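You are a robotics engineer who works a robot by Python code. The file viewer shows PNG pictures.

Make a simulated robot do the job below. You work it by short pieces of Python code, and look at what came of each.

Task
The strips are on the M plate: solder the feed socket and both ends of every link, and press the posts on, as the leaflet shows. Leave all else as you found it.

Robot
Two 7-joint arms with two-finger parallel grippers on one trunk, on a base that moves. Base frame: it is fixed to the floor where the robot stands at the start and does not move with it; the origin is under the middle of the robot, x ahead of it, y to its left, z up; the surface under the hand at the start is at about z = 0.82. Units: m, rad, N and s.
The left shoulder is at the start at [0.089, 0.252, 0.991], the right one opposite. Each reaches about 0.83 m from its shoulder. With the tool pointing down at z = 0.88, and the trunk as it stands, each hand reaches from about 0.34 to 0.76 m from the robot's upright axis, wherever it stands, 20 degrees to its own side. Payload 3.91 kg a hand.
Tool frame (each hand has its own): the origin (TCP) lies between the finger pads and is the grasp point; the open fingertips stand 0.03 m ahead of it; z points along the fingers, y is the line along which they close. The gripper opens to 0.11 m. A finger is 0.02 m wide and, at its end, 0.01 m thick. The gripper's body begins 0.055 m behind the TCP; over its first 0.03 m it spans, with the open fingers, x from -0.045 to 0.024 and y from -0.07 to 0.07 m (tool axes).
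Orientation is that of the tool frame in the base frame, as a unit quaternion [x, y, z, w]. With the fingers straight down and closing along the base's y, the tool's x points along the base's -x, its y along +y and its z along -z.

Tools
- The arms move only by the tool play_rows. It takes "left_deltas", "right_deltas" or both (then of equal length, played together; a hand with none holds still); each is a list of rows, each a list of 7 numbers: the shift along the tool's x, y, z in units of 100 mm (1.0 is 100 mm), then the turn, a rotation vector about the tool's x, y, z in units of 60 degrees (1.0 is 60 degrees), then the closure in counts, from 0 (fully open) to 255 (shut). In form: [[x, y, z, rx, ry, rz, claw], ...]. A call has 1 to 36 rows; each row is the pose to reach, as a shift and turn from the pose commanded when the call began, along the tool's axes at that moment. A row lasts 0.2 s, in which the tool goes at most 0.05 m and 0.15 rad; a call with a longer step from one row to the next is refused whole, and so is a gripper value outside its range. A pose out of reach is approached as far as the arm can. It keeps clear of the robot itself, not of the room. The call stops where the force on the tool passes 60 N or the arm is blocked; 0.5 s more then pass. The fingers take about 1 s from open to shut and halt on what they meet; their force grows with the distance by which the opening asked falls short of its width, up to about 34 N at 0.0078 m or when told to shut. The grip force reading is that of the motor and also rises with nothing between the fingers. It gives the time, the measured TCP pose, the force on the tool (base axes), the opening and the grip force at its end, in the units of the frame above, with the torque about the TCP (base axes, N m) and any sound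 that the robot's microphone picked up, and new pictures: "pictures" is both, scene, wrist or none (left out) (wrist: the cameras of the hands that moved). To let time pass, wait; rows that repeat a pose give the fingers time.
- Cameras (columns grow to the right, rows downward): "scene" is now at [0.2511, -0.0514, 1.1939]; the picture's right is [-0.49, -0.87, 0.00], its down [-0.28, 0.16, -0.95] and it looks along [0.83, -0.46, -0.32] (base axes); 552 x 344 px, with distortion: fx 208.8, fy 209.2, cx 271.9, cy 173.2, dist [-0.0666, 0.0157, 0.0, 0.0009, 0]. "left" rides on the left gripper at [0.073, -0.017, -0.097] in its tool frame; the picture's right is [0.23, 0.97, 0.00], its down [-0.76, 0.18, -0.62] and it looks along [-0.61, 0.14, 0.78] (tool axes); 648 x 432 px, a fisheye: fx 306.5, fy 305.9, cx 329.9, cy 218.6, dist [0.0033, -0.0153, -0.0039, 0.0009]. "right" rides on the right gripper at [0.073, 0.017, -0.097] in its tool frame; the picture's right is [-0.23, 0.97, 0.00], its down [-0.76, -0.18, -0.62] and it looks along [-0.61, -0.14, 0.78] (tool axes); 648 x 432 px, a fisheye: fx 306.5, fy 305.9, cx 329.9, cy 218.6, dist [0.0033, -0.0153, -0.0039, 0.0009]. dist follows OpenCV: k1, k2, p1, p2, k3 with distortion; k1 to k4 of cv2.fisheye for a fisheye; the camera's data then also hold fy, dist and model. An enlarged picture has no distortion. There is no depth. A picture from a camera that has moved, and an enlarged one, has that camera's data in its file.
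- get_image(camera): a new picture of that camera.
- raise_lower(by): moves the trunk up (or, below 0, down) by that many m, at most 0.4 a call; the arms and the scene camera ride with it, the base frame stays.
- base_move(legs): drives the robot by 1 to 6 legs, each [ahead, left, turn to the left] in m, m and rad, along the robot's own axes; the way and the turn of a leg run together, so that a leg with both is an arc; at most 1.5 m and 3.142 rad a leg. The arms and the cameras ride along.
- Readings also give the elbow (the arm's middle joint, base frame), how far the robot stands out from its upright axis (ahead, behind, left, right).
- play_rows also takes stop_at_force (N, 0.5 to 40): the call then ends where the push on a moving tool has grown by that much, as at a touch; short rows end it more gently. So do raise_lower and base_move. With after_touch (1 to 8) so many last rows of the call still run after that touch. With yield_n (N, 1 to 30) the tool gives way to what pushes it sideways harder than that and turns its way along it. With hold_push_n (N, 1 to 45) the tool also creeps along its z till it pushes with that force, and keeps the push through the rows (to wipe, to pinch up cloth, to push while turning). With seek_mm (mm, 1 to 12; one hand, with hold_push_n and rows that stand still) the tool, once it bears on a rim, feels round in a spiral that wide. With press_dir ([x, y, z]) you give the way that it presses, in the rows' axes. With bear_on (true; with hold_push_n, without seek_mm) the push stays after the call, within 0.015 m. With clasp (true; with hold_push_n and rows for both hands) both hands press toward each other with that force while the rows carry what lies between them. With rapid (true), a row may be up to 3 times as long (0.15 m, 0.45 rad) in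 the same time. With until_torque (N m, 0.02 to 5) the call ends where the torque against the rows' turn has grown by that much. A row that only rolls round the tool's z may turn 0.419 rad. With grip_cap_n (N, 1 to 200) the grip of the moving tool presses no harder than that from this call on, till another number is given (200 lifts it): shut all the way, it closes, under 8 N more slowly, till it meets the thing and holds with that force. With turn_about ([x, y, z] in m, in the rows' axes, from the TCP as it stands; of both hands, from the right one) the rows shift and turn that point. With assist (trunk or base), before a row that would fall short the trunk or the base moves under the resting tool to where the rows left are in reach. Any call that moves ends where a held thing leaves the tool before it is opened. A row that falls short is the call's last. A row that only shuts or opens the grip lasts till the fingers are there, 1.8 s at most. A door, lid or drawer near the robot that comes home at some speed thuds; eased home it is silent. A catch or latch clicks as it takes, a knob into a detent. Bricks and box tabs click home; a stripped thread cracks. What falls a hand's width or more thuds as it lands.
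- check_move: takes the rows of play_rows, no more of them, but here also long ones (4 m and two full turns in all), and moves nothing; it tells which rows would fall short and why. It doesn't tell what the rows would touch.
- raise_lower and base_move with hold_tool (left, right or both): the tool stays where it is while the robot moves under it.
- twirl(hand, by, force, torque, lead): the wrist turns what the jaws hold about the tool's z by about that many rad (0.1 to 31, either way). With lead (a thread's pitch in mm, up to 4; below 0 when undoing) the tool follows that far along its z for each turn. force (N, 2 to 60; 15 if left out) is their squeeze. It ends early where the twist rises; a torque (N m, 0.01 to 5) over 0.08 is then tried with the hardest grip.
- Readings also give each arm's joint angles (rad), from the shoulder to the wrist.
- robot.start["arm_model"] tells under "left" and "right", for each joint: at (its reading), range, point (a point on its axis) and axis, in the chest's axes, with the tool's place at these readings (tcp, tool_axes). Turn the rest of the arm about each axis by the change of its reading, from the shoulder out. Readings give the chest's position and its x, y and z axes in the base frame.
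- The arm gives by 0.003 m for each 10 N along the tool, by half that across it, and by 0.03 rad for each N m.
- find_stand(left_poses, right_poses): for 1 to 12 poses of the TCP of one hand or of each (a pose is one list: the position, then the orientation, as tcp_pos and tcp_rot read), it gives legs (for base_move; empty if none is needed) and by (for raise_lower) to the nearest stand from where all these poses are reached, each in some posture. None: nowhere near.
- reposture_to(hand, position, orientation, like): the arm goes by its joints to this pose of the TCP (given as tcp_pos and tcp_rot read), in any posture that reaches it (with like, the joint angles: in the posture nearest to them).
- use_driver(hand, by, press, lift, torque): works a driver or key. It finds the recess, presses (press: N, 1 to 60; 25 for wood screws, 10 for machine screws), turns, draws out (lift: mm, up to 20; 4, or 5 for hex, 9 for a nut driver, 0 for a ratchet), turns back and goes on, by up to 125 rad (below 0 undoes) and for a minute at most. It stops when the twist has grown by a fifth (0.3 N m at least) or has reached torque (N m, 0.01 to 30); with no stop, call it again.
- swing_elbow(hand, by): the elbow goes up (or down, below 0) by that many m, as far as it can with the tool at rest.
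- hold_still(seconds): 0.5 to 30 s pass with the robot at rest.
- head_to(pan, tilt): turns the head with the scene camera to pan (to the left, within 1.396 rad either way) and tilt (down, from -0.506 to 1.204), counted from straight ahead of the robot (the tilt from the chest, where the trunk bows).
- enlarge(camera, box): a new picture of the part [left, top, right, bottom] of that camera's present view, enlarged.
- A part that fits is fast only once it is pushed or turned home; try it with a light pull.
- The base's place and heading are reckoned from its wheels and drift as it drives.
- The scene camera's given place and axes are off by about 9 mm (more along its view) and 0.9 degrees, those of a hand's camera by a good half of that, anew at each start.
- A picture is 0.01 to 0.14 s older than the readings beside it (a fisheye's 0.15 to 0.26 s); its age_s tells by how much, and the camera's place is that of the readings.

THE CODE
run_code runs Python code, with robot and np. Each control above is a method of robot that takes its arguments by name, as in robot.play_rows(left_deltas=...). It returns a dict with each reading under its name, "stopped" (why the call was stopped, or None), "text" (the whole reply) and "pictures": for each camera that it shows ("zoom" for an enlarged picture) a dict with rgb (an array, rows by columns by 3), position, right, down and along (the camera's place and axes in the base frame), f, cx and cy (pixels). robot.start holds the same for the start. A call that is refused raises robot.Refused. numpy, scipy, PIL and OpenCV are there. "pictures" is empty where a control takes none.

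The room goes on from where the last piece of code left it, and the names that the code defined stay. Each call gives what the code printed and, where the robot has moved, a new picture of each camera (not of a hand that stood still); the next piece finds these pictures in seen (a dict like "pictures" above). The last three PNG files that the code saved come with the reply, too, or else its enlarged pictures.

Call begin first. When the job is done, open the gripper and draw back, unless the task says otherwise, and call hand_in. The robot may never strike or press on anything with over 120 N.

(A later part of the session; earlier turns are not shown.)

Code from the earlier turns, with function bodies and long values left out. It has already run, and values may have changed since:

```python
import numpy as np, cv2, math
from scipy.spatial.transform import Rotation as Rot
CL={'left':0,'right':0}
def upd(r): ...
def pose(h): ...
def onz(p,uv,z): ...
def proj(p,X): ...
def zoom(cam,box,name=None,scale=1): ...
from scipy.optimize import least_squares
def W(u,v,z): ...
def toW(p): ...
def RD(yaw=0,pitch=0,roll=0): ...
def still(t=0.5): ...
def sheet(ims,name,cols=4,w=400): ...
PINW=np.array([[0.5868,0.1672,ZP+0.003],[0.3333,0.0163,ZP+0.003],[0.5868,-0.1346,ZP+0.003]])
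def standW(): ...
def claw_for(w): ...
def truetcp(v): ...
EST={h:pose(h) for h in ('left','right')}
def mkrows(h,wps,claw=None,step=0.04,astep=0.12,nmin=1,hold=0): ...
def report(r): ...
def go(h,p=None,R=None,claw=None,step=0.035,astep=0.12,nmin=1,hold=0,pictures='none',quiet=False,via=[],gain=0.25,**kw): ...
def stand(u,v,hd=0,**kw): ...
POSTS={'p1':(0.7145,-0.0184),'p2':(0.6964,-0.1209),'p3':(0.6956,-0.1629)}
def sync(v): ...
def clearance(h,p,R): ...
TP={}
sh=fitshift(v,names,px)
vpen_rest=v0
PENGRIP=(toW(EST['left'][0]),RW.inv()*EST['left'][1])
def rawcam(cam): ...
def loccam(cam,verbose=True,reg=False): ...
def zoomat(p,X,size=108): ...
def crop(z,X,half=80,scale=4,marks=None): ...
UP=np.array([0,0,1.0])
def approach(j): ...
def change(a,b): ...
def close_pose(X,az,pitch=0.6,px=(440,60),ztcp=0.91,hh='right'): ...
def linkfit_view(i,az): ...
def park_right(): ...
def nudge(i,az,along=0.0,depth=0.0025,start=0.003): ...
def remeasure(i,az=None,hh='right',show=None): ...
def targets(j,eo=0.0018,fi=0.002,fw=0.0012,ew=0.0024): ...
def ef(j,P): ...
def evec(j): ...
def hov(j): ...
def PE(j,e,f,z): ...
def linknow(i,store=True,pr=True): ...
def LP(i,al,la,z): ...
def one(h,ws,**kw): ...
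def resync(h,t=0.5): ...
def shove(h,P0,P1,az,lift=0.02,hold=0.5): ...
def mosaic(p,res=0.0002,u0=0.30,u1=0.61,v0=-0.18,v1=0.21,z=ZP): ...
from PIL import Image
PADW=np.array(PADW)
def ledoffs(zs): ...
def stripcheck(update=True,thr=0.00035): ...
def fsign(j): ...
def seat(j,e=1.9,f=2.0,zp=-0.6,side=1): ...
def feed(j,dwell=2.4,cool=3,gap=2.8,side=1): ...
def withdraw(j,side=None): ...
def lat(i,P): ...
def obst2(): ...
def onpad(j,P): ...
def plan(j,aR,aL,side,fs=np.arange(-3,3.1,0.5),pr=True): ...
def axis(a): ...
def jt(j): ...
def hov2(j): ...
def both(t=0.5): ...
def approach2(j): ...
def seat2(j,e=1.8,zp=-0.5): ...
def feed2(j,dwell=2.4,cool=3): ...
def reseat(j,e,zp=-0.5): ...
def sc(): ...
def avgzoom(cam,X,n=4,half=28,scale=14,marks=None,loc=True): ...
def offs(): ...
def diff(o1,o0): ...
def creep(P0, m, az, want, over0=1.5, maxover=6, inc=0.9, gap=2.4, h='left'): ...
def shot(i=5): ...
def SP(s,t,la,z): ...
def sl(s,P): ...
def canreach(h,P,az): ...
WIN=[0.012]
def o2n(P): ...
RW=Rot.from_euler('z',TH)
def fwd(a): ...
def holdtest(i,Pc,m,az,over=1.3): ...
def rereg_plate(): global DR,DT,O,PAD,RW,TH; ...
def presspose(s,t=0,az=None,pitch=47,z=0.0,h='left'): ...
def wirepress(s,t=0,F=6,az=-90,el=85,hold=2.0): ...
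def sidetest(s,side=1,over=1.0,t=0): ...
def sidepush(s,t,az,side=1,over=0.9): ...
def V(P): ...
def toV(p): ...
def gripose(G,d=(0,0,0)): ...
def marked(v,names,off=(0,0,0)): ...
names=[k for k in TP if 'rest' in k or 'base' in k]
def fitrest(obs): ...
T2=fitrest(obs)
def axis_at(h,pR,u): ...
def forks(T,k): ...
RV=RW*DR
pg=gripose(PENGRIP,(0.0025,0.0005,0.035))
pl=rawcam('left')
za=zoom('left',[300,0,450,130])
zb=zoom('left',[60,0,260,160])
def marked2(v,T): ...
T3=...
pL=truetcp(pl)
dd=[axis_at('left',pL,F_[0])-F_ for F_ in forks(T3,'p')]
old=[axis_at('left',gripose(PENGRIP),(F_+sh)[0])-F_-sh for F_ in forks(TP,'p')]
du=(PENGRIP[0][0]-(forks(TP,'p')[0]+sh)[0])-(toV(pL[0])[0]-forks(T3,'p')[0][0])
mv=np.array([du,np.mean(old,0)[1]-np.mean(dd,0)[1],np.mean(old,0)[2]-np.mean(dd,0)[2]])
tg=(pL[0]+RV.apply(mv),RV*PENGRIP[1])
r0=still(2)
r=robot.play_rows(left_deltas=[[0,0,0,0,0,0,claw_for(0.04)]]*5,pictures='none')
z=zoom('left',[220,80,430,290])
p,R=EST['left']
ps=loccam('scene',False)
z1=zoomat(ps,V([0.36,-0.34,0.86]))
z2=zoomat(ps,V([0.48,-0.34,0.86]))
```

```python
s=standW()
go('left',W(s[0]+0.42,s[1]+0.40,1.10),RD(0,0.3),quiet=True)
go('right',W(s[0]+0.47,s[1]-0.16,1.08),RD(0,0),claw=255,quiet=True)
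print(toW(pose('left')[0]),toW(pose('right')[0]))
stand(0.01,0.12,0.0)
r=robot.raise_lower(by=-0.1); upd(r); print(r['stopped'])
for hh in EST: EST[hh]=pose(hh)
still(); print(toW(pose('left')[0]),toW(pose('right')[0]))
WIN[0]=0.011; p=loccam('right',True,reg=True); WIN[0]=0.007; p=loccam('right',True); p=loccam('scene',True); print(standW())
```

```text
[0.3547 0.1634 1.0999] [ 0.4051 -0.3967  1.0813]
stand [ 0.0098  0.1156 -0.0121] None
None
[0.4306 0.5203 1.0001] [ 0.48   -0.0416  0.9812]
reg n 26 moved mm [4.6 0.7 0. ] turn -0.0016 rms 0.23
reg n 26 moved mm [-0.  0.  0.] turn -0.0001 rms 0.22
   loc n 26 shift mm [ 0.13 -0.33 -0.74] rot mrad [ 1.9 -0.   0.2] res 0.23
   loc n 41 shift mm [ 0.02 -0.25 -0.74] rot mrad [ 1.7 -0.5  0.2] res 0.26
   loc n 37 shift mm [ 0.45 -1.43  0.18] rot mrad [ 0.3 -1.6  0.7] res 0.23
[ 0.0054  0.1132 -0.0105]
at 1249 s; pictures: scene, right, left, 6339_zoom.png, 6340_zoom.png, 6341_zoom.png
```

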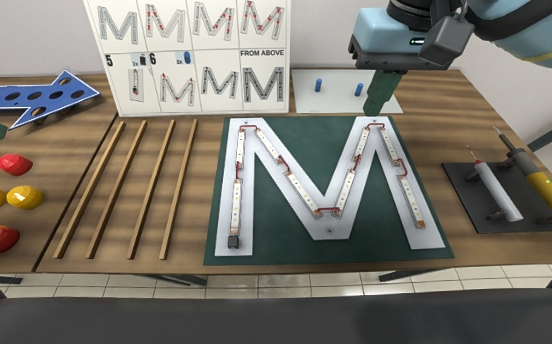

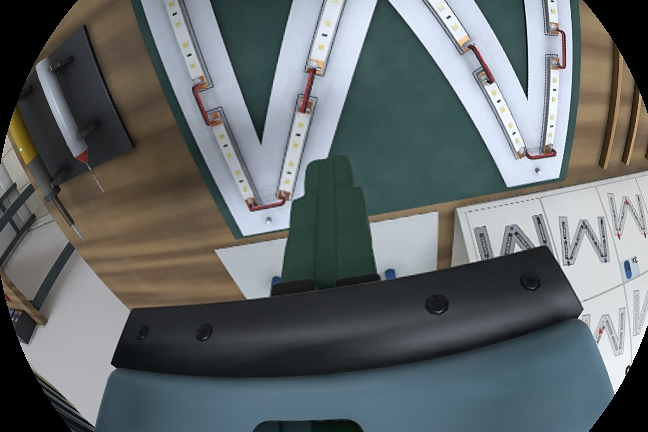

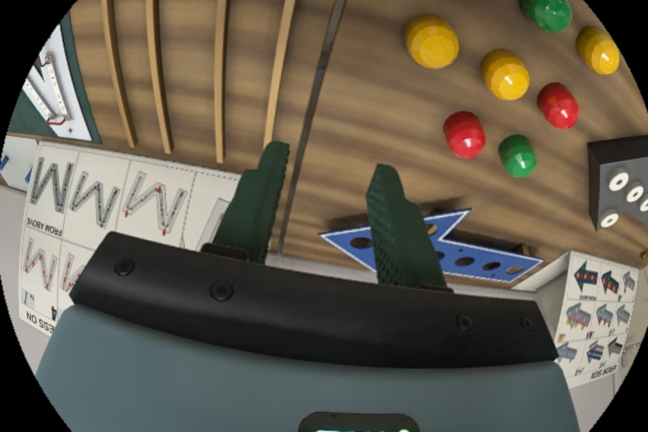

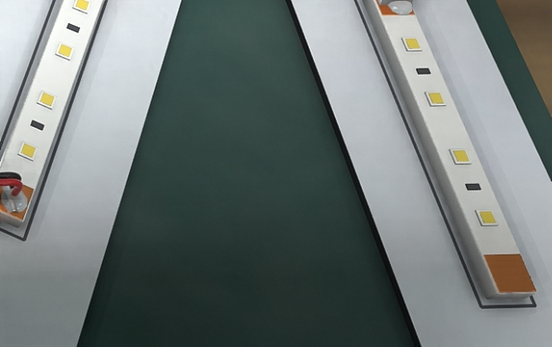

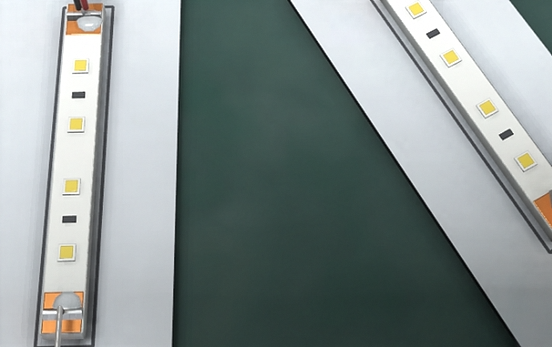

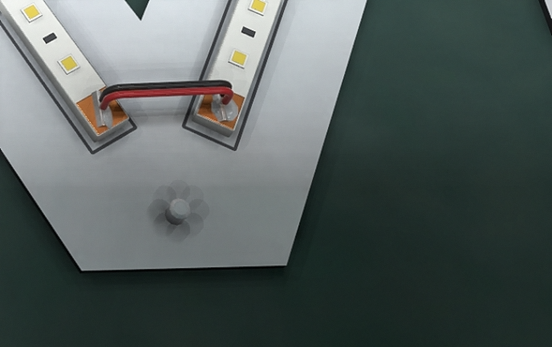

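```python
def stripyaw(s):
    d=PADW[2*s+1]-PADW[2*s]; d=d*np.sign(d[0]); return float(np.arctan2(d[1],d[0]))
def fpose(s,z,t=0): return W(*SP(s,t,0,z+30)),RD(stripyaw(s),0)
for s in range(8):
    print(s,robot.check_move(right_deltas=mkrows('right',[fpose(s,30),fpose(s,-3)],None,0.05,0.15,1,0))['text'][:90],clearance('right',*fpose(s,30)))
def rsync(h='right'):
    still(); p=loccam(h,False)
    if not p['nloc']: raise Exception('no landmarks')
    sync(p); return toW(EST[h][0])
h='right'; s=4
go(h,*fpose(s,28),quiet=True); rsync()
go(h,*fpose(s,5),step=0.012,gain=0,quiet=True); c=rsync(); print(sl(s,c-UP*0.03)); f0=np.array(still(2)['right_ft_force'])
for z in (1.0,-0.2,-1.2,-2.2):
    go(h,*fpose(s,z),step=0.002,gain=0,quiet=True); r=still(1.5); F=np.array(r['right_ft_force'])-f0; print(z,F.round(1))
    if F[2]>5.5: break
```

```text
0 every row is in reach {'maxu': np.float64(0.4498), 'leaf': np.float64(0.2379), 'minz': np.float64(0.9449)}
1 every row is in reach {'maxu': np.float64(0.579), 'leaf': np.float64(0.1281), 'minz': np.float64(0.9449)}
2 every row is in reach {'maxu': np.float64(0.5854), 'leaf': np.float64(0.1093), 'minz': np.float64(0.9449)}
3 every row is in reach {'maxu': np.float64(0.4716), 'leaf': np.float64(0.2116), 'minz': np.float64(0.9449)}
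4 every row is in reach {'maxu': np.float64(0.472), 'leaf': np.float64(0.2086), 'minz': np.float64(0.9449)}
5 every row is in reach {'maxu': np.float64(0.5852), 'leaf': np.float64(0.1462), 'minz': np.float64(0.9449)}
6 every row is in reach {'maxu': np.float64(0.5788), 'leaf': np.float64(0.1947), 'minz': np.float64(0.9449)}
7 every row is in reach {'maxu': np.float64(0.4499), 'leaf': np.float64(0.2845), 'minz': np.float64(0.9449)}
[-0.39  0.18  5.15]
1.0 [0.5 0.7 2.1]
-0.2 [-0.4  0.1  5.6]
at 1258 s; pictures: scene, right, 6360_zoom.png, 6361_zoom.png, 6362_zoom.png
```

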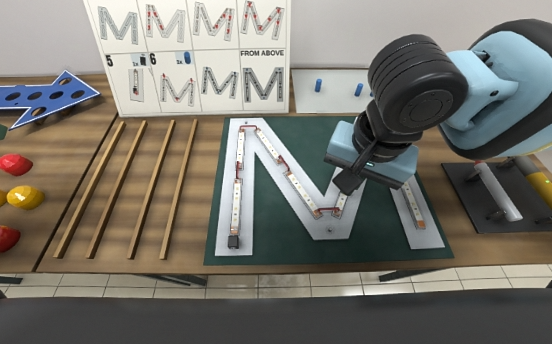

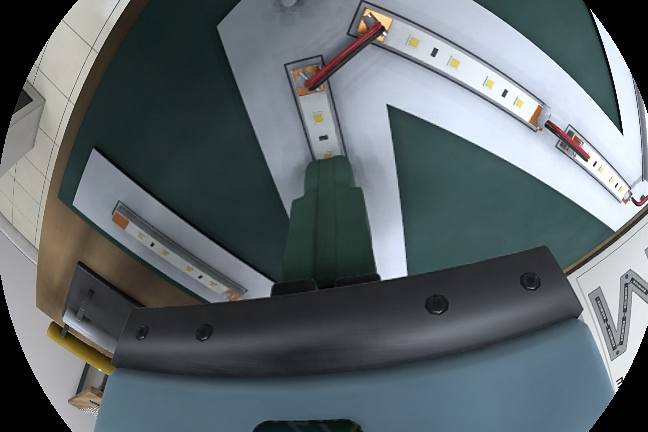

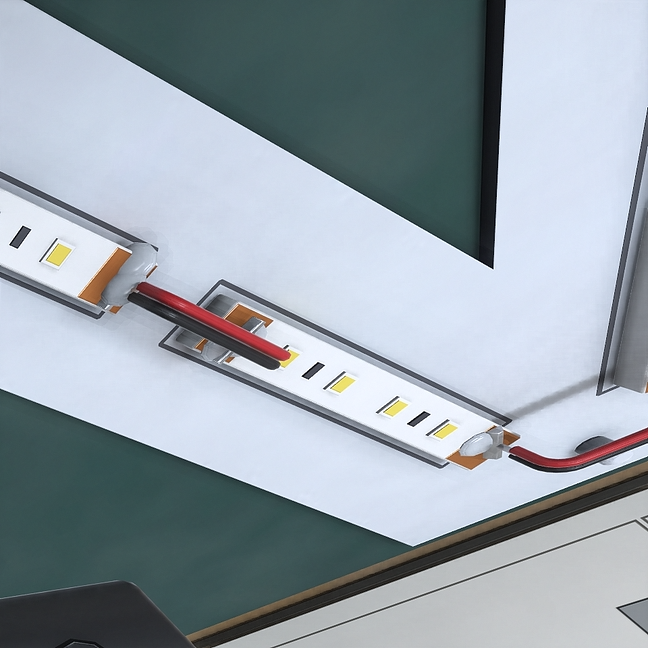

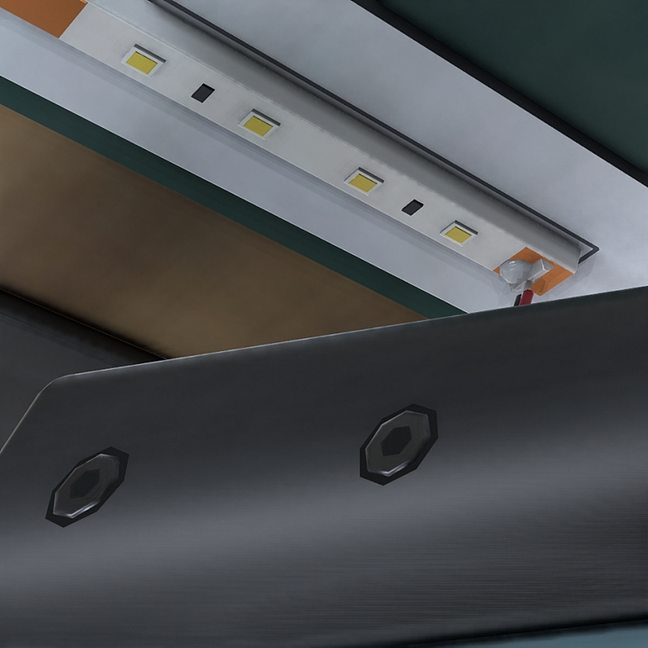

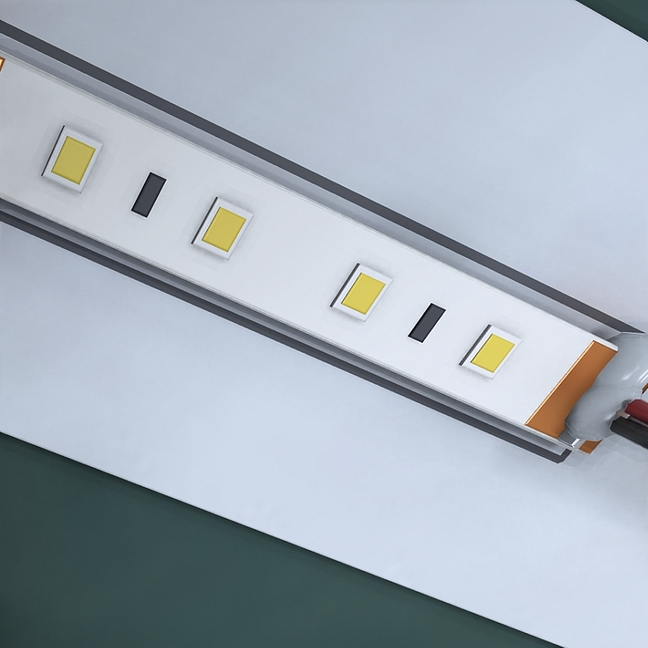

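```python
go(h,*fpose(s,-1.0),step=0.002,gain=0,quiet=True); r=still(2.5); print(s,(np.array(r['right_ft_force'])-f0).round(1))
go(h,*fpose(s,28),via=[fpose(s,4)],step=0.012,gain=0,quiet=True)
def press(s):
    go(h,*fpose(s,28),quiet=True); rsync()
    go(h,*fpose(s,5),step=0.012,gain=0,quiet=True); c=rsync(); q=sl(s,c-UP*0.03); f0=np.array(still(2)['right_ft_force'])
    go(h,*fpose(s,-0.6),step=0.0015,gain=0,quiet=True); r=still(2.5); F=np.array(r['right_ft_force'])-f0
    if F[2]<5.8:
        go(h,*fpose(s,-1.5),step=0.002,gain=0,quiet=True); r=still(2.5); F=np.array(r['right_ft_force'])-f0
    print(s,q,F.round(1))
    go(h,*fpose(s,28),via=[fpose(s,4)],step=0.012,gain=0,quiet=True)
for s in (5,6,7,3,2,1,0): press(s)
go(h,W(0.45,-0.05,1.0),RD(0,0),quiet=True); still(); loccam('right',True); sc()
```

```text
4 [-0.4 -0.7  5.9]
5 [-0.39  0.58  5.66] [-0.2  0.   5.1]
6 [0.79 0.17 5.07] [-0.5 -0.4  6. ]
7 [0.87 0.14 5.19] [ 3.3 -2.3  7.9]
3 [-0.25  0.55  5.12] [-3.2 -0.1  4.1]
2 [0.19 1.03 3.75] [-0.2 -0.4  5.9]
1 [0.29 0.   4.9 ] [-0.9 -0.9  6.4]
0 [-0.54  0.49  4.42] [ 0.2 -0.8  7.2]
   loc n 36 shift mm [ 0.09 -0.81 -1.12] rot mrad [ 2.2 -1.2 -0.1] res 0.19
 strips: {4: ([0.6, 0.2], [0.3, -0.5])} hidden []
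at 1351 s; pictures: scene, right, 6503_zoom.png, 6504_zoom.png, 6505_zoom.png
```

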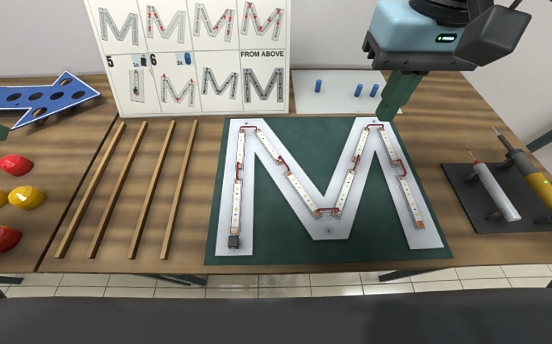

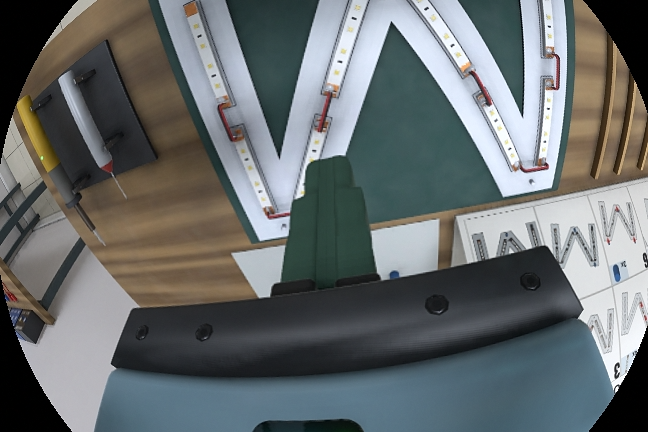

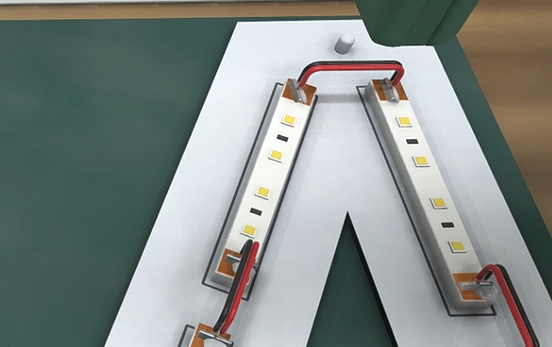

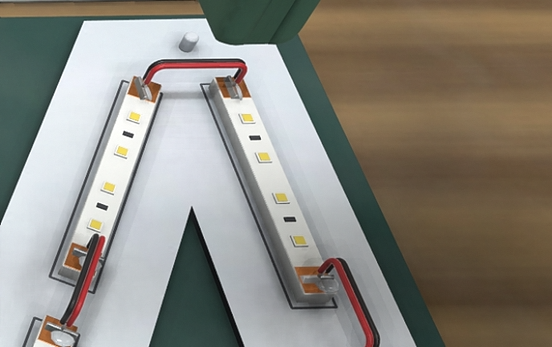

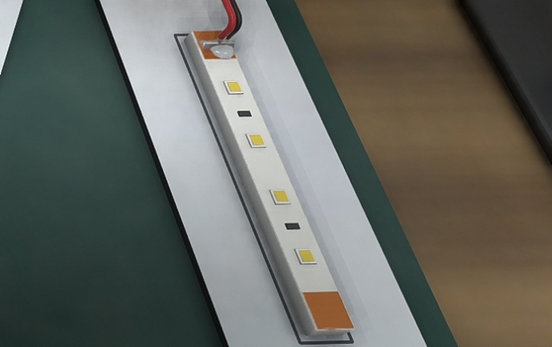

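```python
def press2(s,F=8):
    go(h,*fpose(s,28),quiet=True); rsync()
    go(h,*fpose(s,6),step=0.012,gain=0,quiet=True); c=rsync()
    go(h,*fpose(s,2.6),step=0.002,gain=0,quiet=True); f0=np.array(still(2)['right_ft_force'])
    r=robot.play_rows(right_deltas=[[0,0,0,0,0,0,255]]*18,hold_push_n=F,pictures='none'); upd(r); report(r)
    print(s,r['stopped'],(np.array(r.get('right_mean force',r['right_ft_force']))-f0).round(1),r['right_ft_force'],sl(s,toW(pose(h)[0])-UP*0.03))
    p,R=pose(h); EST[h]=(p,R); go(h,p+UP*0.028,R,via=[(p+UP*0.005,R)],step=0.012,gain=0,quiet=True)
for s in (7,5,3,4): press2(s)
go(h,W(0.45,-0.05,1.0),RD(0,0),quiet=True); still(); loccam('right',True); sc()
```

```text
7 None [-1.3 -1.5  8.3] [-1.8, -1.2, 7.4] [-1.1  -0.47  1.23]
5 None [-0.5 -0.9  8.3] [-1.0, -0.4, 7.6] [-0.84 -0.13  0.53]
3 None [ 0.3 -0.9  7.6] [-0.2, 0.4, 6.2] [-0.81  0.85  0.63]
4 None [-0.5 -0.8  8.3] [-0.5, -2.0, 10.3] [-0.71 -1.89 -0.07]
   loc n 36 shift mm [ 0.78 -1.    0.24] rot mrad [-0.2 -0.8 -0.7] res 0.19
 strips: {4: ([0.7, 0.2], [0.3, -0.5])} hidden []
at 1397 s; pictures: scene, 6585_zoom.png, 6586_zoom.png, 6587_zoom.png
```

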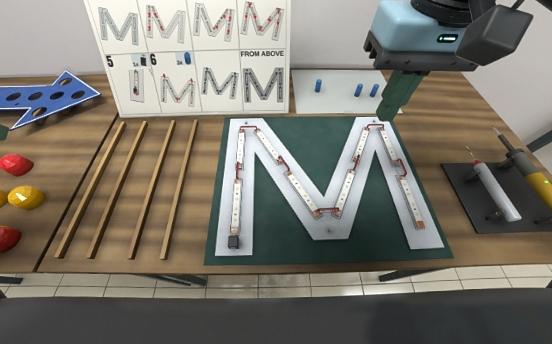

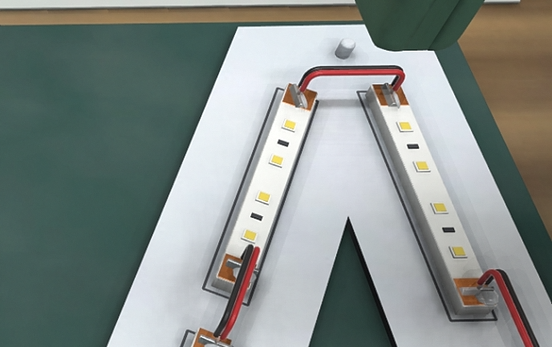

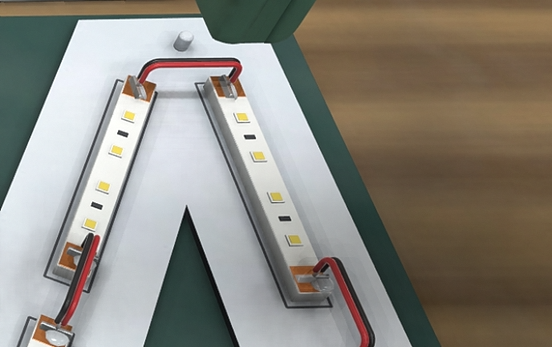

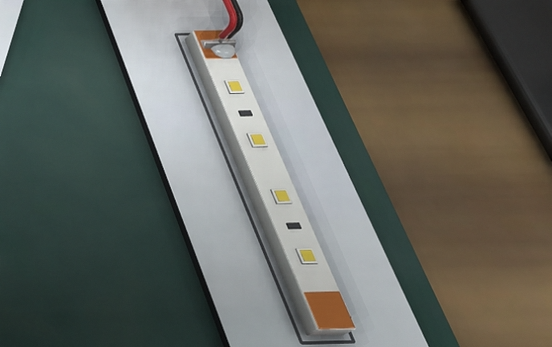

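```python
PINW=np.array(PINW,float); print(PINW)
def circ(C,r,z,n=40): a=np.linspace(0,2*np.pi,n); return np.array([W(C[0]+r*np.cos(t),C[1]+r*np.sin(t),z) for t in a])
def drawc(z,X,half,scale,curves):
    im,u=crop(z,X,half,scale)
    for P,col in curves: cv2.polylines(im,[(((proj(z,P)-u)*scale+half*scale)*16).astype(np.int32)],False,col,1,cv2.LINE_AA,4)
    return im
PV={}; ims=[]
for k in (2,0,1):
    C=PINW[k]; p_=W(C[0]+(0.0 if k!=1 else 0.06),C[1],0.935); print(clearance(h,p_,RD(0,0)))
    go(h,p_,RD(0,0),quiet=True); still(); p=loccam(h,True); z=zoomat(p,W(C[0],C[1],0.828)); PV[k]=z
    ims.append(drawc(z,W(C[0],C[1],0.828),70,4,[(circ(C,0.0025,0.824),(255,0,255)),(circ(C,0.0025,0.832),(0,255,255))]))
sheet(ims,'a.png',3,560)
```

```text
[[ 0.5868  0.1672  0.8329]
 [ 0.3333  0.0163  0.8329]
 [ 0.5868 -0.1346  0.8329]]
{'maxu': np.float64(0.6533), 'leaf': np.float64(0.162), 'minz': np.float64(0.99)}
   loc n 9 shift mm [0.47 1.83 0.33] rot mrad [-0.9 -0.7 -1.6] res 0.13
{'maxu': np.float64(0.6533), 'leaf': np.float64(0.0888), 'minz': np.float64(0.99)}
   loc n 40 shift mm [-0.69 -1.02  0.04] rot mrad [ 1.6  0.8 -0.2] res 0.18
{'maxu': np.float64(0.4598), 'leaf': np.float64(0.2536), 'minz': np.float64(0.99)}
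   loc n 34 shift mm [ 1.23 -2.5   0.12] rot mrad [-0.4 -1.4  2.4] res 0.28
at 1405 s; pictures: scene, right, a.png
```

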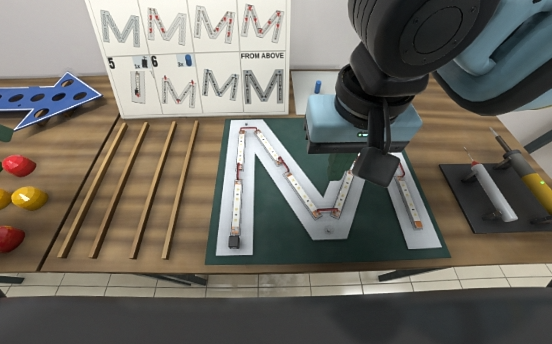

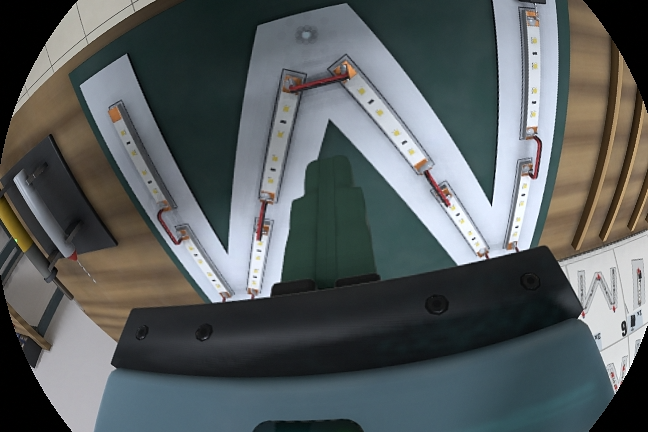

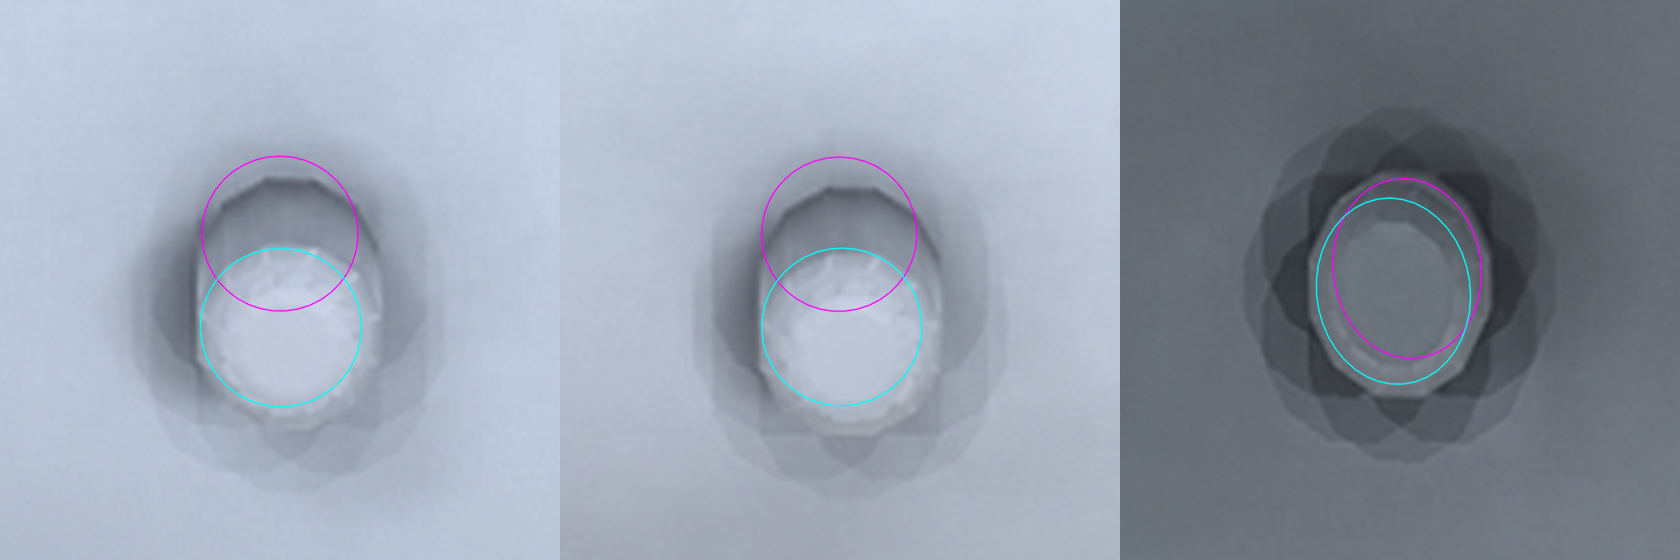

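```python
def pinfrom(z,C,base_px):
    X=W(C[0],C[1],0.828); u=proj(z,X)[0]; q=u+(np.array(base_px)-280)/4; return toW(onz(z,q,0.8243)[0])
for k,px in ((2,(289,271)),(0,(291,280)),(1,(286,275))):
    P=pinfrom(PV[k],PINW[k],px); print(k,P.round(4))
    PINW[k,:2]=P[:2]
PT={k:o2n([*v,0.8515])+[0.003,0.002,0] for k,v in POSTS.items()}; print(PT)
for k,P in PT.items():
    ps=[(W(P[0],P[1],z),RD(0,0)) for z in (0.93,0.865)]
    print(k,robot.check_move(right_deltas=mkrows('right',ps,None,0.05,0.15,1,0))['text'][:260],clearance(h,*ps[0]),clearance(h,*ps[1]))
```

```text
2 [ 0.5879 -0.1346  0.8243]
0 [0.5882 0.1673 0.8243]
1 [0.3334 0.0163 0.8243]
{'p1': array([ 0.7119, -0.0172,  0.8515]), 'p2': array([ 0.693 , -0.1196,  0.8515]), 'p3': array([ 0.6918, -0.1615,  0.8515])}
p1 right hand would fall short: row 7 (row 7: the arm is stretched; short by 0.003 m and 0.0 rad; another posture of the arm reaches the last pose; with assist the robot looks for a place from which the rows are in reach) {'maxu': np.float64(0.7785), 'leaf': np.float64(0.0089), 'minz': np.float64(0.985)} {'maxu': np.float64(0.7785), 'leaf': np.float64(0.0089), 'minz': np.float64(0.92)}
p2 every row is in reach {'maxu': np.float64(0.7595), 'leaf': np.float64(0.1116), 'minz': np.float64(0.985)} {'maxu': np.float64(0.7595), 'leaf': np.float64(0.1113), 'minz': np.float64(0.92)}
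p3 every row is in reach {'maxu': np.float64(0.7584), 'leaf': np.float64(0.1535), 'minz': np.float64(0.985)} {'maxu': np.float64(0.7584), 'leaf': np.float64(0.1532), 'minz': np.float64(0.92)}
at 1405 s; pictures: scene
```

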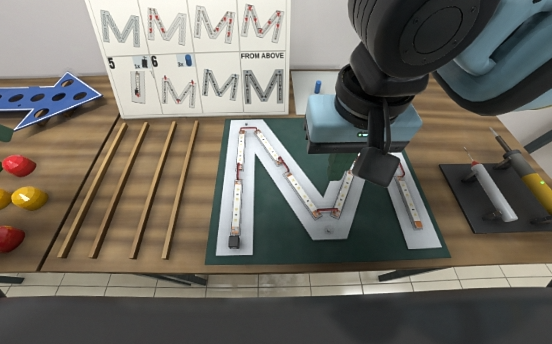

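```python
def bluemask(im):
    f=im.astype(float); R,G,B=f[...,0],f[...,1],f[...,2]
    return cv2.morphologyEx((((B-R)/(B+R+1)>0.27)&(B>G*1.15)&(B>35)).astype(np.uint8),cv2.MORPH_OPEN,np.ones((3,3),np.uint8))
def bluecontour(v,X):
    m=bluemask(v['rgb']); n,lab,st,cen=cv2.connectedComponentsWithStats(m); u=proj(v,X)[0]
    c=[i for i in range(1,n) if st[i,4]>300]; i=min(c,key=lambda i:np.linalg.norm(cen[i]-u))
    mm=(lab==i).astype(np.uint8); cs=max(cv2.findContours(mm,cv2.RETR_EXTERNAL,cv2.CHAIN_APPROX_NONE)[0],key=len)[:,0].astype(float)
    H,Wd=mm.shape; cs=cs[(cs[:,0]>2)&(cs[:,1]>2)&(cs[:,0]<Wd-3)&(cs[:,1]<H-3)]
    # drop the stretches that border on the green fingers
    f=v['rgb'].astype(float); g=((f[...,1]>f[...,2]*1.02)&(f[...,1]>f[...,0]*1.15)&(f.max(2)<120))|(f.max(2)<32)
    g=cv2.dilate(cv2.morphologyEx(g.astype(np.uint8),cv2.MORPH_OPEN,np.ones((3,3),np.uint8)),np.ones((11,11),np.uint8))
    return cs[g[cs[:,1].astype(int),cs[:,0].astype(int)]==0]
def cylhull(v,B,A,r,L):
    A=A/np.linalg.norm(A); e1=np.cross(A,[1,0.3,0.1]); e1/=np.linalg.norm(e1); e2=np.cross(A,e1); a=np.linspace(0,2*np.pi,64,endpoint=False)
    ring=r*(np.cos(a)[:,None]*e1+np.sin(a)[:,None]*e2); return cv2.convexHull(proj(v,np.r_[B+ring,B+ring+A*L]).astype(np.float32))
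def hullres(Hh,cs):
    P=Hh[:,0].astype(float); Q=np.roll(P,-1,0); d=Q-P; n=np.c_[d[:,1],-d[:,0]]/(np.linalg.norm(d,axis=1)[:,None]+1e-9)
    if ((P.mean(0)-P)*n).sum(1).mean()>0: n=-n
    return ((cs[:,None,:]-P[None])*n[None]).sum(2).max(1)+0.5
POSTR,POSTL=0.00675,0.0302
def fitpost(v,P0,z0,free=False):
    cs=bluecontour(v,W(P0[0],P0[1],z0+0.015))[::3]
    def H(x): return cylhull(v,W(x[0],x[1],z0),UP,*((x[2],x[3]) if free else (POSTR,POSTL)))
    x0=np.r_[P0[:2],POSTR,POSTL][:4 if free else 2]
    s=least_squares(lambda x:hullres(H(x),cs),x0,x_scale=0.001,diff_step=None,jac=lambda x:np.array([(hullres(H(x+d),cs)-hullres(H(x-d),cs))/4e-5 for d in np.eye(len(x0))*2e-5]).T,loss='soft_l1',f_scale=1.5)
    print('post',s.x.round(4),'rms px',np.sqrt((s.fun**2).mean()).round(2),len(cs))
    im=v['rgb'].copy(); cv2.polylines(im,[(H(s.x)*16).astype(np.int32)],True,(255,0,255),1,cv2.LINE_AA,4); return s.x,im
P=PT['p3']; go(h,W(P[0]-0.01,P[1],0.925),RD(0,0),claw=claw_for(0.028),via=[(W(0.55,-0.1,0.95),RD(0,0))],quiet=True); still()
p=loccam(h,True); z=zoomat(p,W(P[0],P[1],0.836)); x,im=fitpost(z,P,0.8213,True); x2,im2=fitpost(z,P,0.8213); sheet([im,im2],'a.png',2,648)
```

```text
post [ 0.688  -0.1634  0.0065  0.0316] rms px 3.02 197
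post [ 0.6884 -0.1635] rms px 3.36 197
at 1408 s; pictures: scene, right, a.png
```

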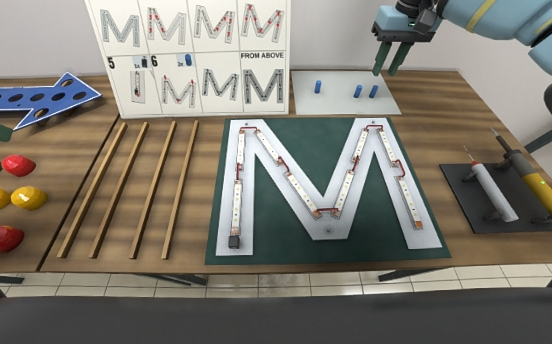

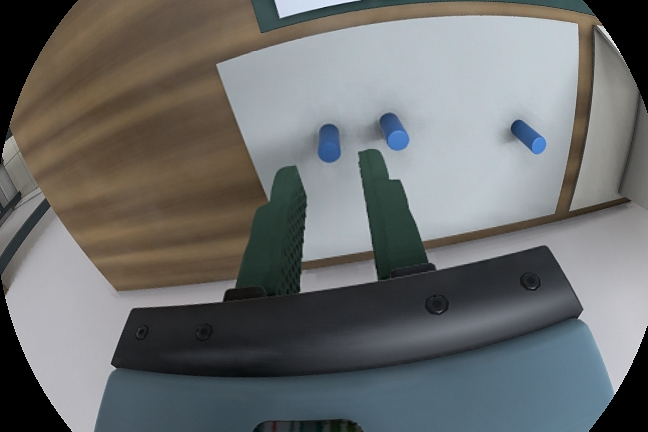

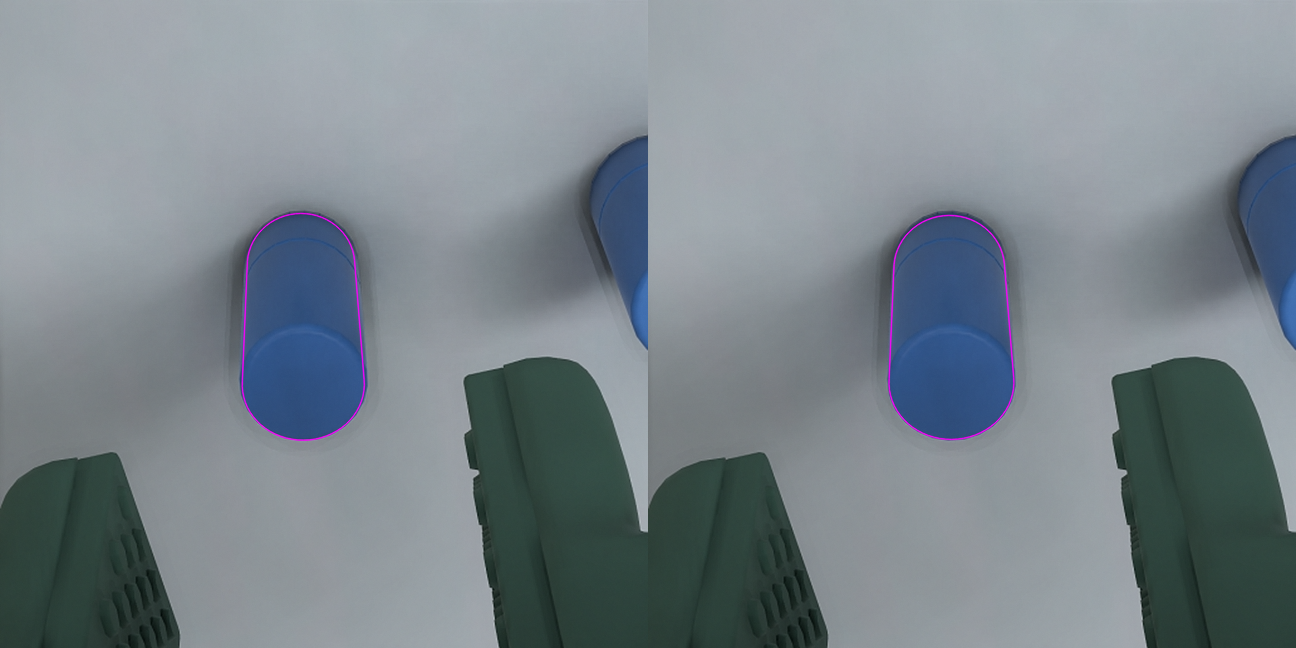

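```python
def bluemask(im):
    f=im.astype(float); R,G,B=f[...,0],f[...,1],f[...,2]
    return cv2.morphologyEx((((B-R)/(B+R+1)>0.17)&(B>G*1.12)&(B>30)).astype(np.uint8),cv2.MORPH_OPEN,np.ones((3,3),np.uint8))
x,im=fitpost(z,P,0.8213,True); POSTR,POSTL=x[2],x[3]
EST[h]=truetcp(p)
go(h,W(x[0],x[1],0.892),RD(0,0),step=0.015,gain=0,quiet=True); still()
p=rawcam(h); z=zoomat(p,W(x[0],x[1],0.836),130); x,im1=fitpost(z,x,0.8213); EST[h]=truetcp(p); print(toW(EST[h][0]))
go(h,W(x[0],x[1],0.865),RD(0,0),step=0.008,gain=0,quiet=True,stop_at_force=6); still()
p=rawcam(h); z=zoomat(p,W(x[0],x[1],0.836),130); x,im2=fitpost(z,x,0.8213); print(toW(truetcp(p)[0]))
sheet([im1,im2],'a.png',2,648)
```

```text
post [ 0.6881 -0.1634  0.0069  0.0308] rms px 0.38 187
post [ 0.689  -0.1627] rms px 0.69 187
[ 0.6896 -0.1626  0.8919]
post [ 0.69  -0.163] rms px 2.09 233
[ 0.69   -0.1631  0.8663]
at 1411 s; pictures: scene, right, a.png
```

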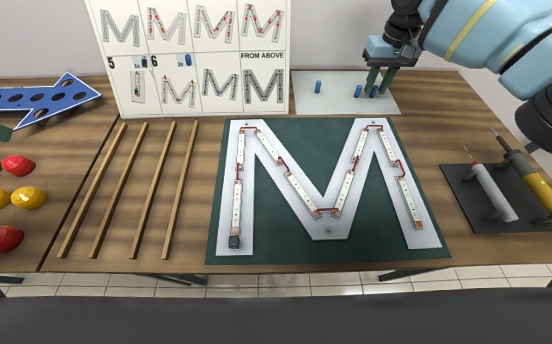

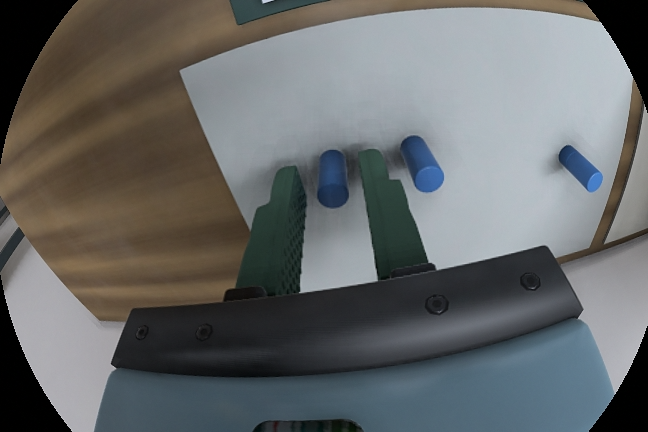

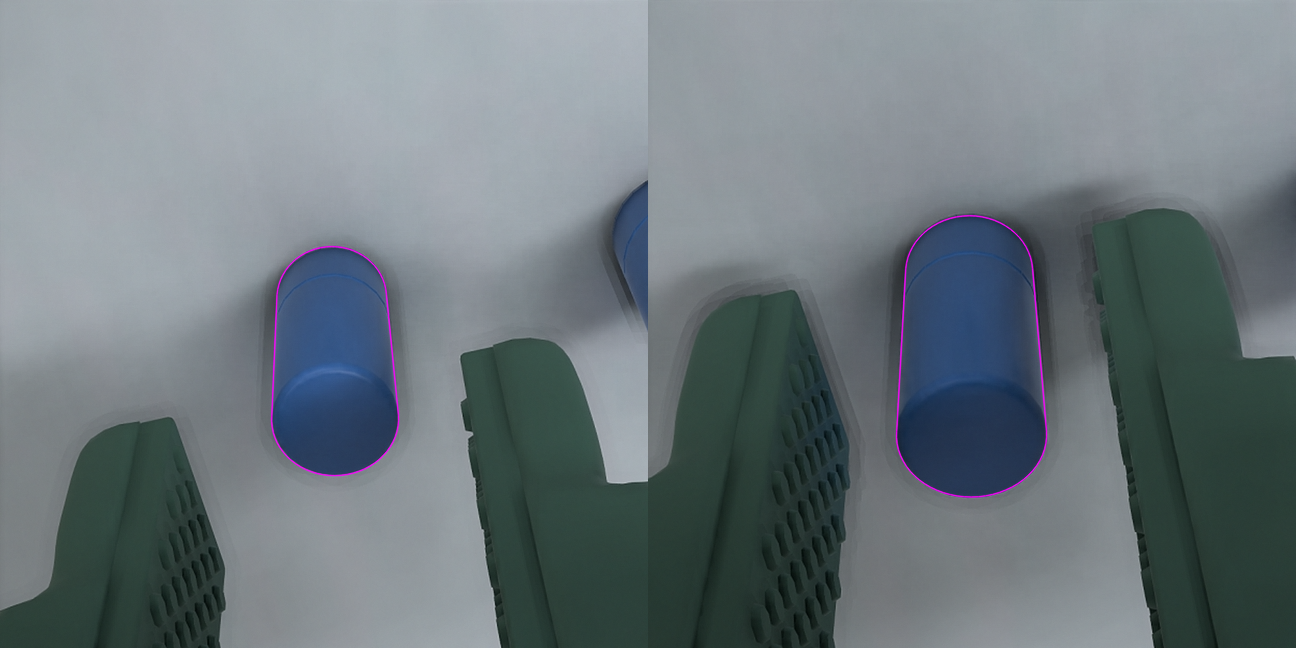

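```python
def grip(cap=200):
    r=robot.play_rows(right_deltas=[[0,0,0,0,0,0,255]]*3,grip_cap_n=8,pictures='none'); upd(r); CL['right']=255
    r=robot.play_rows(right_deltas=[[0,0,0,0,0,0,255]]*4,grip_cap_n=cap,pictures='none'); upd(r); report(r); print('opening',r['right_opening'],r['right_grasp_force'])
def fithand(Bt0,A=np.array([0,0,-1.]),tilt=False):
    p=rawcam('right'); tp,tR=truetcp(p); X=tp+tR.apply(Bt0+A*0.012); z=zoomat(p,X,130); cs=bluecontour(z,X)[::3]
    def H(x): return cylhull(z,tp+tR.apply([x[0],x[1],Bt0[2]]),tR.apply(Rot.from_rotvec([0,x[2],0]).apply(A) if tilt else A),POSTR,POSTL)
    x0=np.r_[Bt0[:2],0][:3 if tilt else 2]
    s=least_squares(lambda x:hullres(H(x),cs),x0,x_scale=0.001,jac=lambda x:np.array([(hullres(H(x+d),cs)-hullres(H(x-d),cs))/4e-5 for d in np.eye(len(x0))*2e-5]).T,loss='soft_l1',f_scale=1.5)
    print('in hand',(s.x*1e3).round(2),'z',round(Bt0[2]*1e3,1),'rms',np.sqrt((s.fun**2).mean()).round(2),len(cs))
    im=z['rgb'].copy(); cv2.polylines(im,[(H(s.x)*16).astype(np.int32)],True,(255,0,255),1,cv2.LINE_AA,4)
    for q in cs: im[int(q[1]),int(q[0])]=(255,255,0)
    return np.r_[s.x[:2],Bt0[2]],im
tp,tR=truetcp(p); Bt=tR.inv().apply(W(x[0],x[1],0.8213)-tp); At=tR.inv().apply(UP); print(Bt,At)
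grip(); b1,im1=fithand(Bt,At)
p_,R_=EST[h]; go(h,p_+UP*0.05,R_,step=0.012,quiet=True); still(); b2,im2=fithand(Bt,At); sheet([im1,im2],'a.png',2,648)
```

```text
[-0.0001  0.0004  0.045 ] [ 0.0017 -0.0068 -1.    ]
opening 0.0124 33.8
in hand [ 0.09 -0.32] z 45.0 rms 1.09 102
in hand [ 0.06 -0.24] z 45.0 rms 1.79 99
at 1416 s; pictures: scene, right, a.png
```

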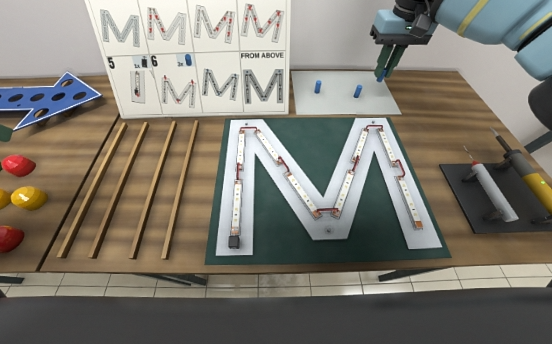

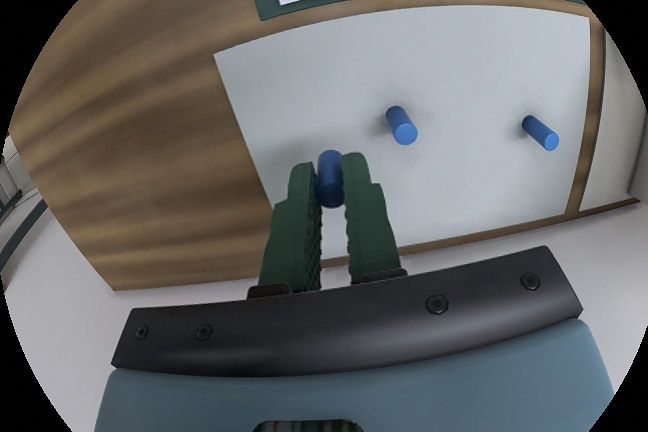

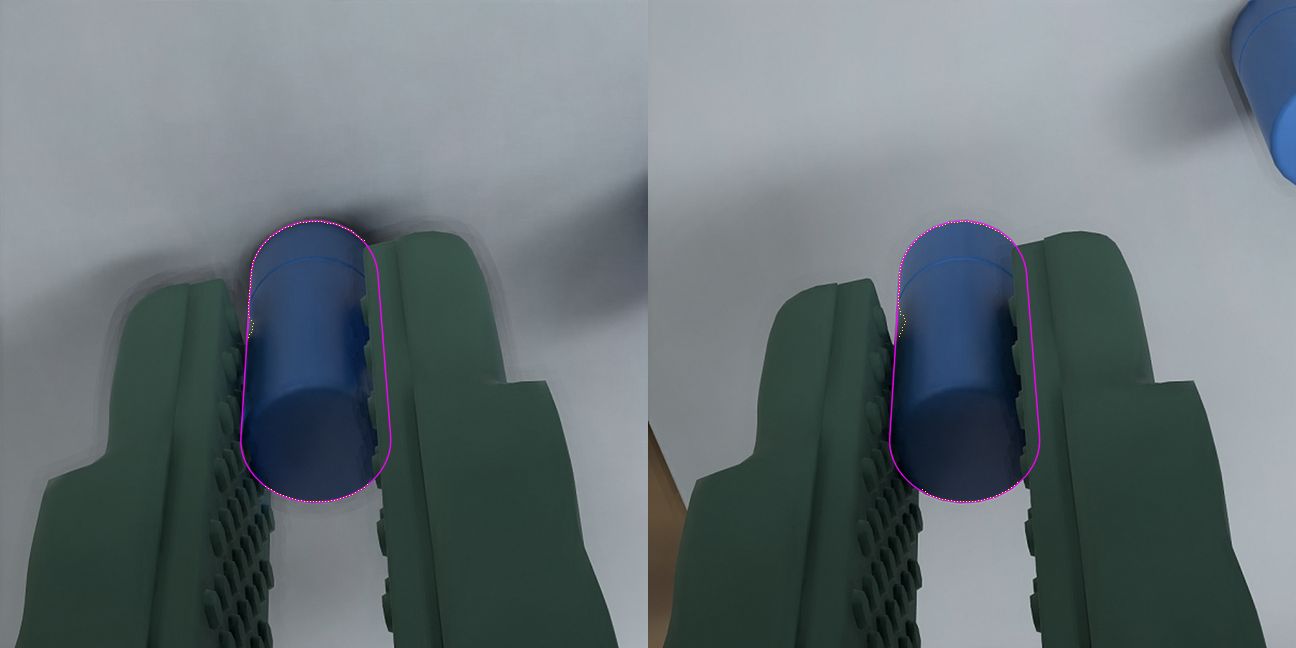

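```python
BT=b2.copy()
def postpose(C,z,R=None):
    R=RD(0,0) if R is None else R; return W(C[0],C[1],z)-R.apply(BT),R
def postat(): p,R=EST['right']; return toW(p+R.apply(BT))
def postshift(C,z): p,R=EST['right']; return W(C[0],C[1],z)-R.apply(BT),R
def over_pin(k,R=None,via=[]):
    C=PINW[k]; go(h,*postpose(C,0.862,R),via=via,quiet=True); rsync(); print(((postat()-C)*1e3).round(2))
    go(h,*postpose(C,0.842,R),step=0.01,gain=0,quiet=True); rsync(); print(((postat()-C)*1e3).round(2))
    go(h,*postshift(C,0.8348),step=0.003,gain=0,quiet=True); still(); p=loccam(h,True); sync(p); print(((postat()-C)*1e3).round(2),'tilt mrad',(RW.inv().apply(EST[h][1].apply([0,0,-1]))[:2]*1e3).round(1))
    return pinview(k,p)
def pinview(k,p=None):
    C=PINW[k]; p=p or loccam(h,False); X=W(C[0],C[1],0.832); z=zoomat(p,X); B=postat()
    a=drawc(z,X,110,3,[(circ(C,0.003,0.8243),(255,0,255)),(circ(B,POSTR,B[2]),(0,255,255))])
    ps=loccam('scene',False); zs=zoomat(ps,X)
    b=drawc(zs,X,55,6,[(circ(C,0.003,0.8243),(255,0,255)),(circ(B,POSTR,B[2]),(0,255,255))])
    return [a,b]
ims=over_pin(2); sheet(ims,'a.png',2,660)
```

```text
[-0.22  0.37 29.51]
[0.74 0.1  9.27]
   loc n 7 shift mm [0.17 0.11 1.06] rot mrad [ 0.3 -0.1 -0.7] res 0.07
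[0.75 0.01 2.76] tilt mrad [ 1.3 -2.1]
at 1421 s; pictures: scene, right, a.png
```

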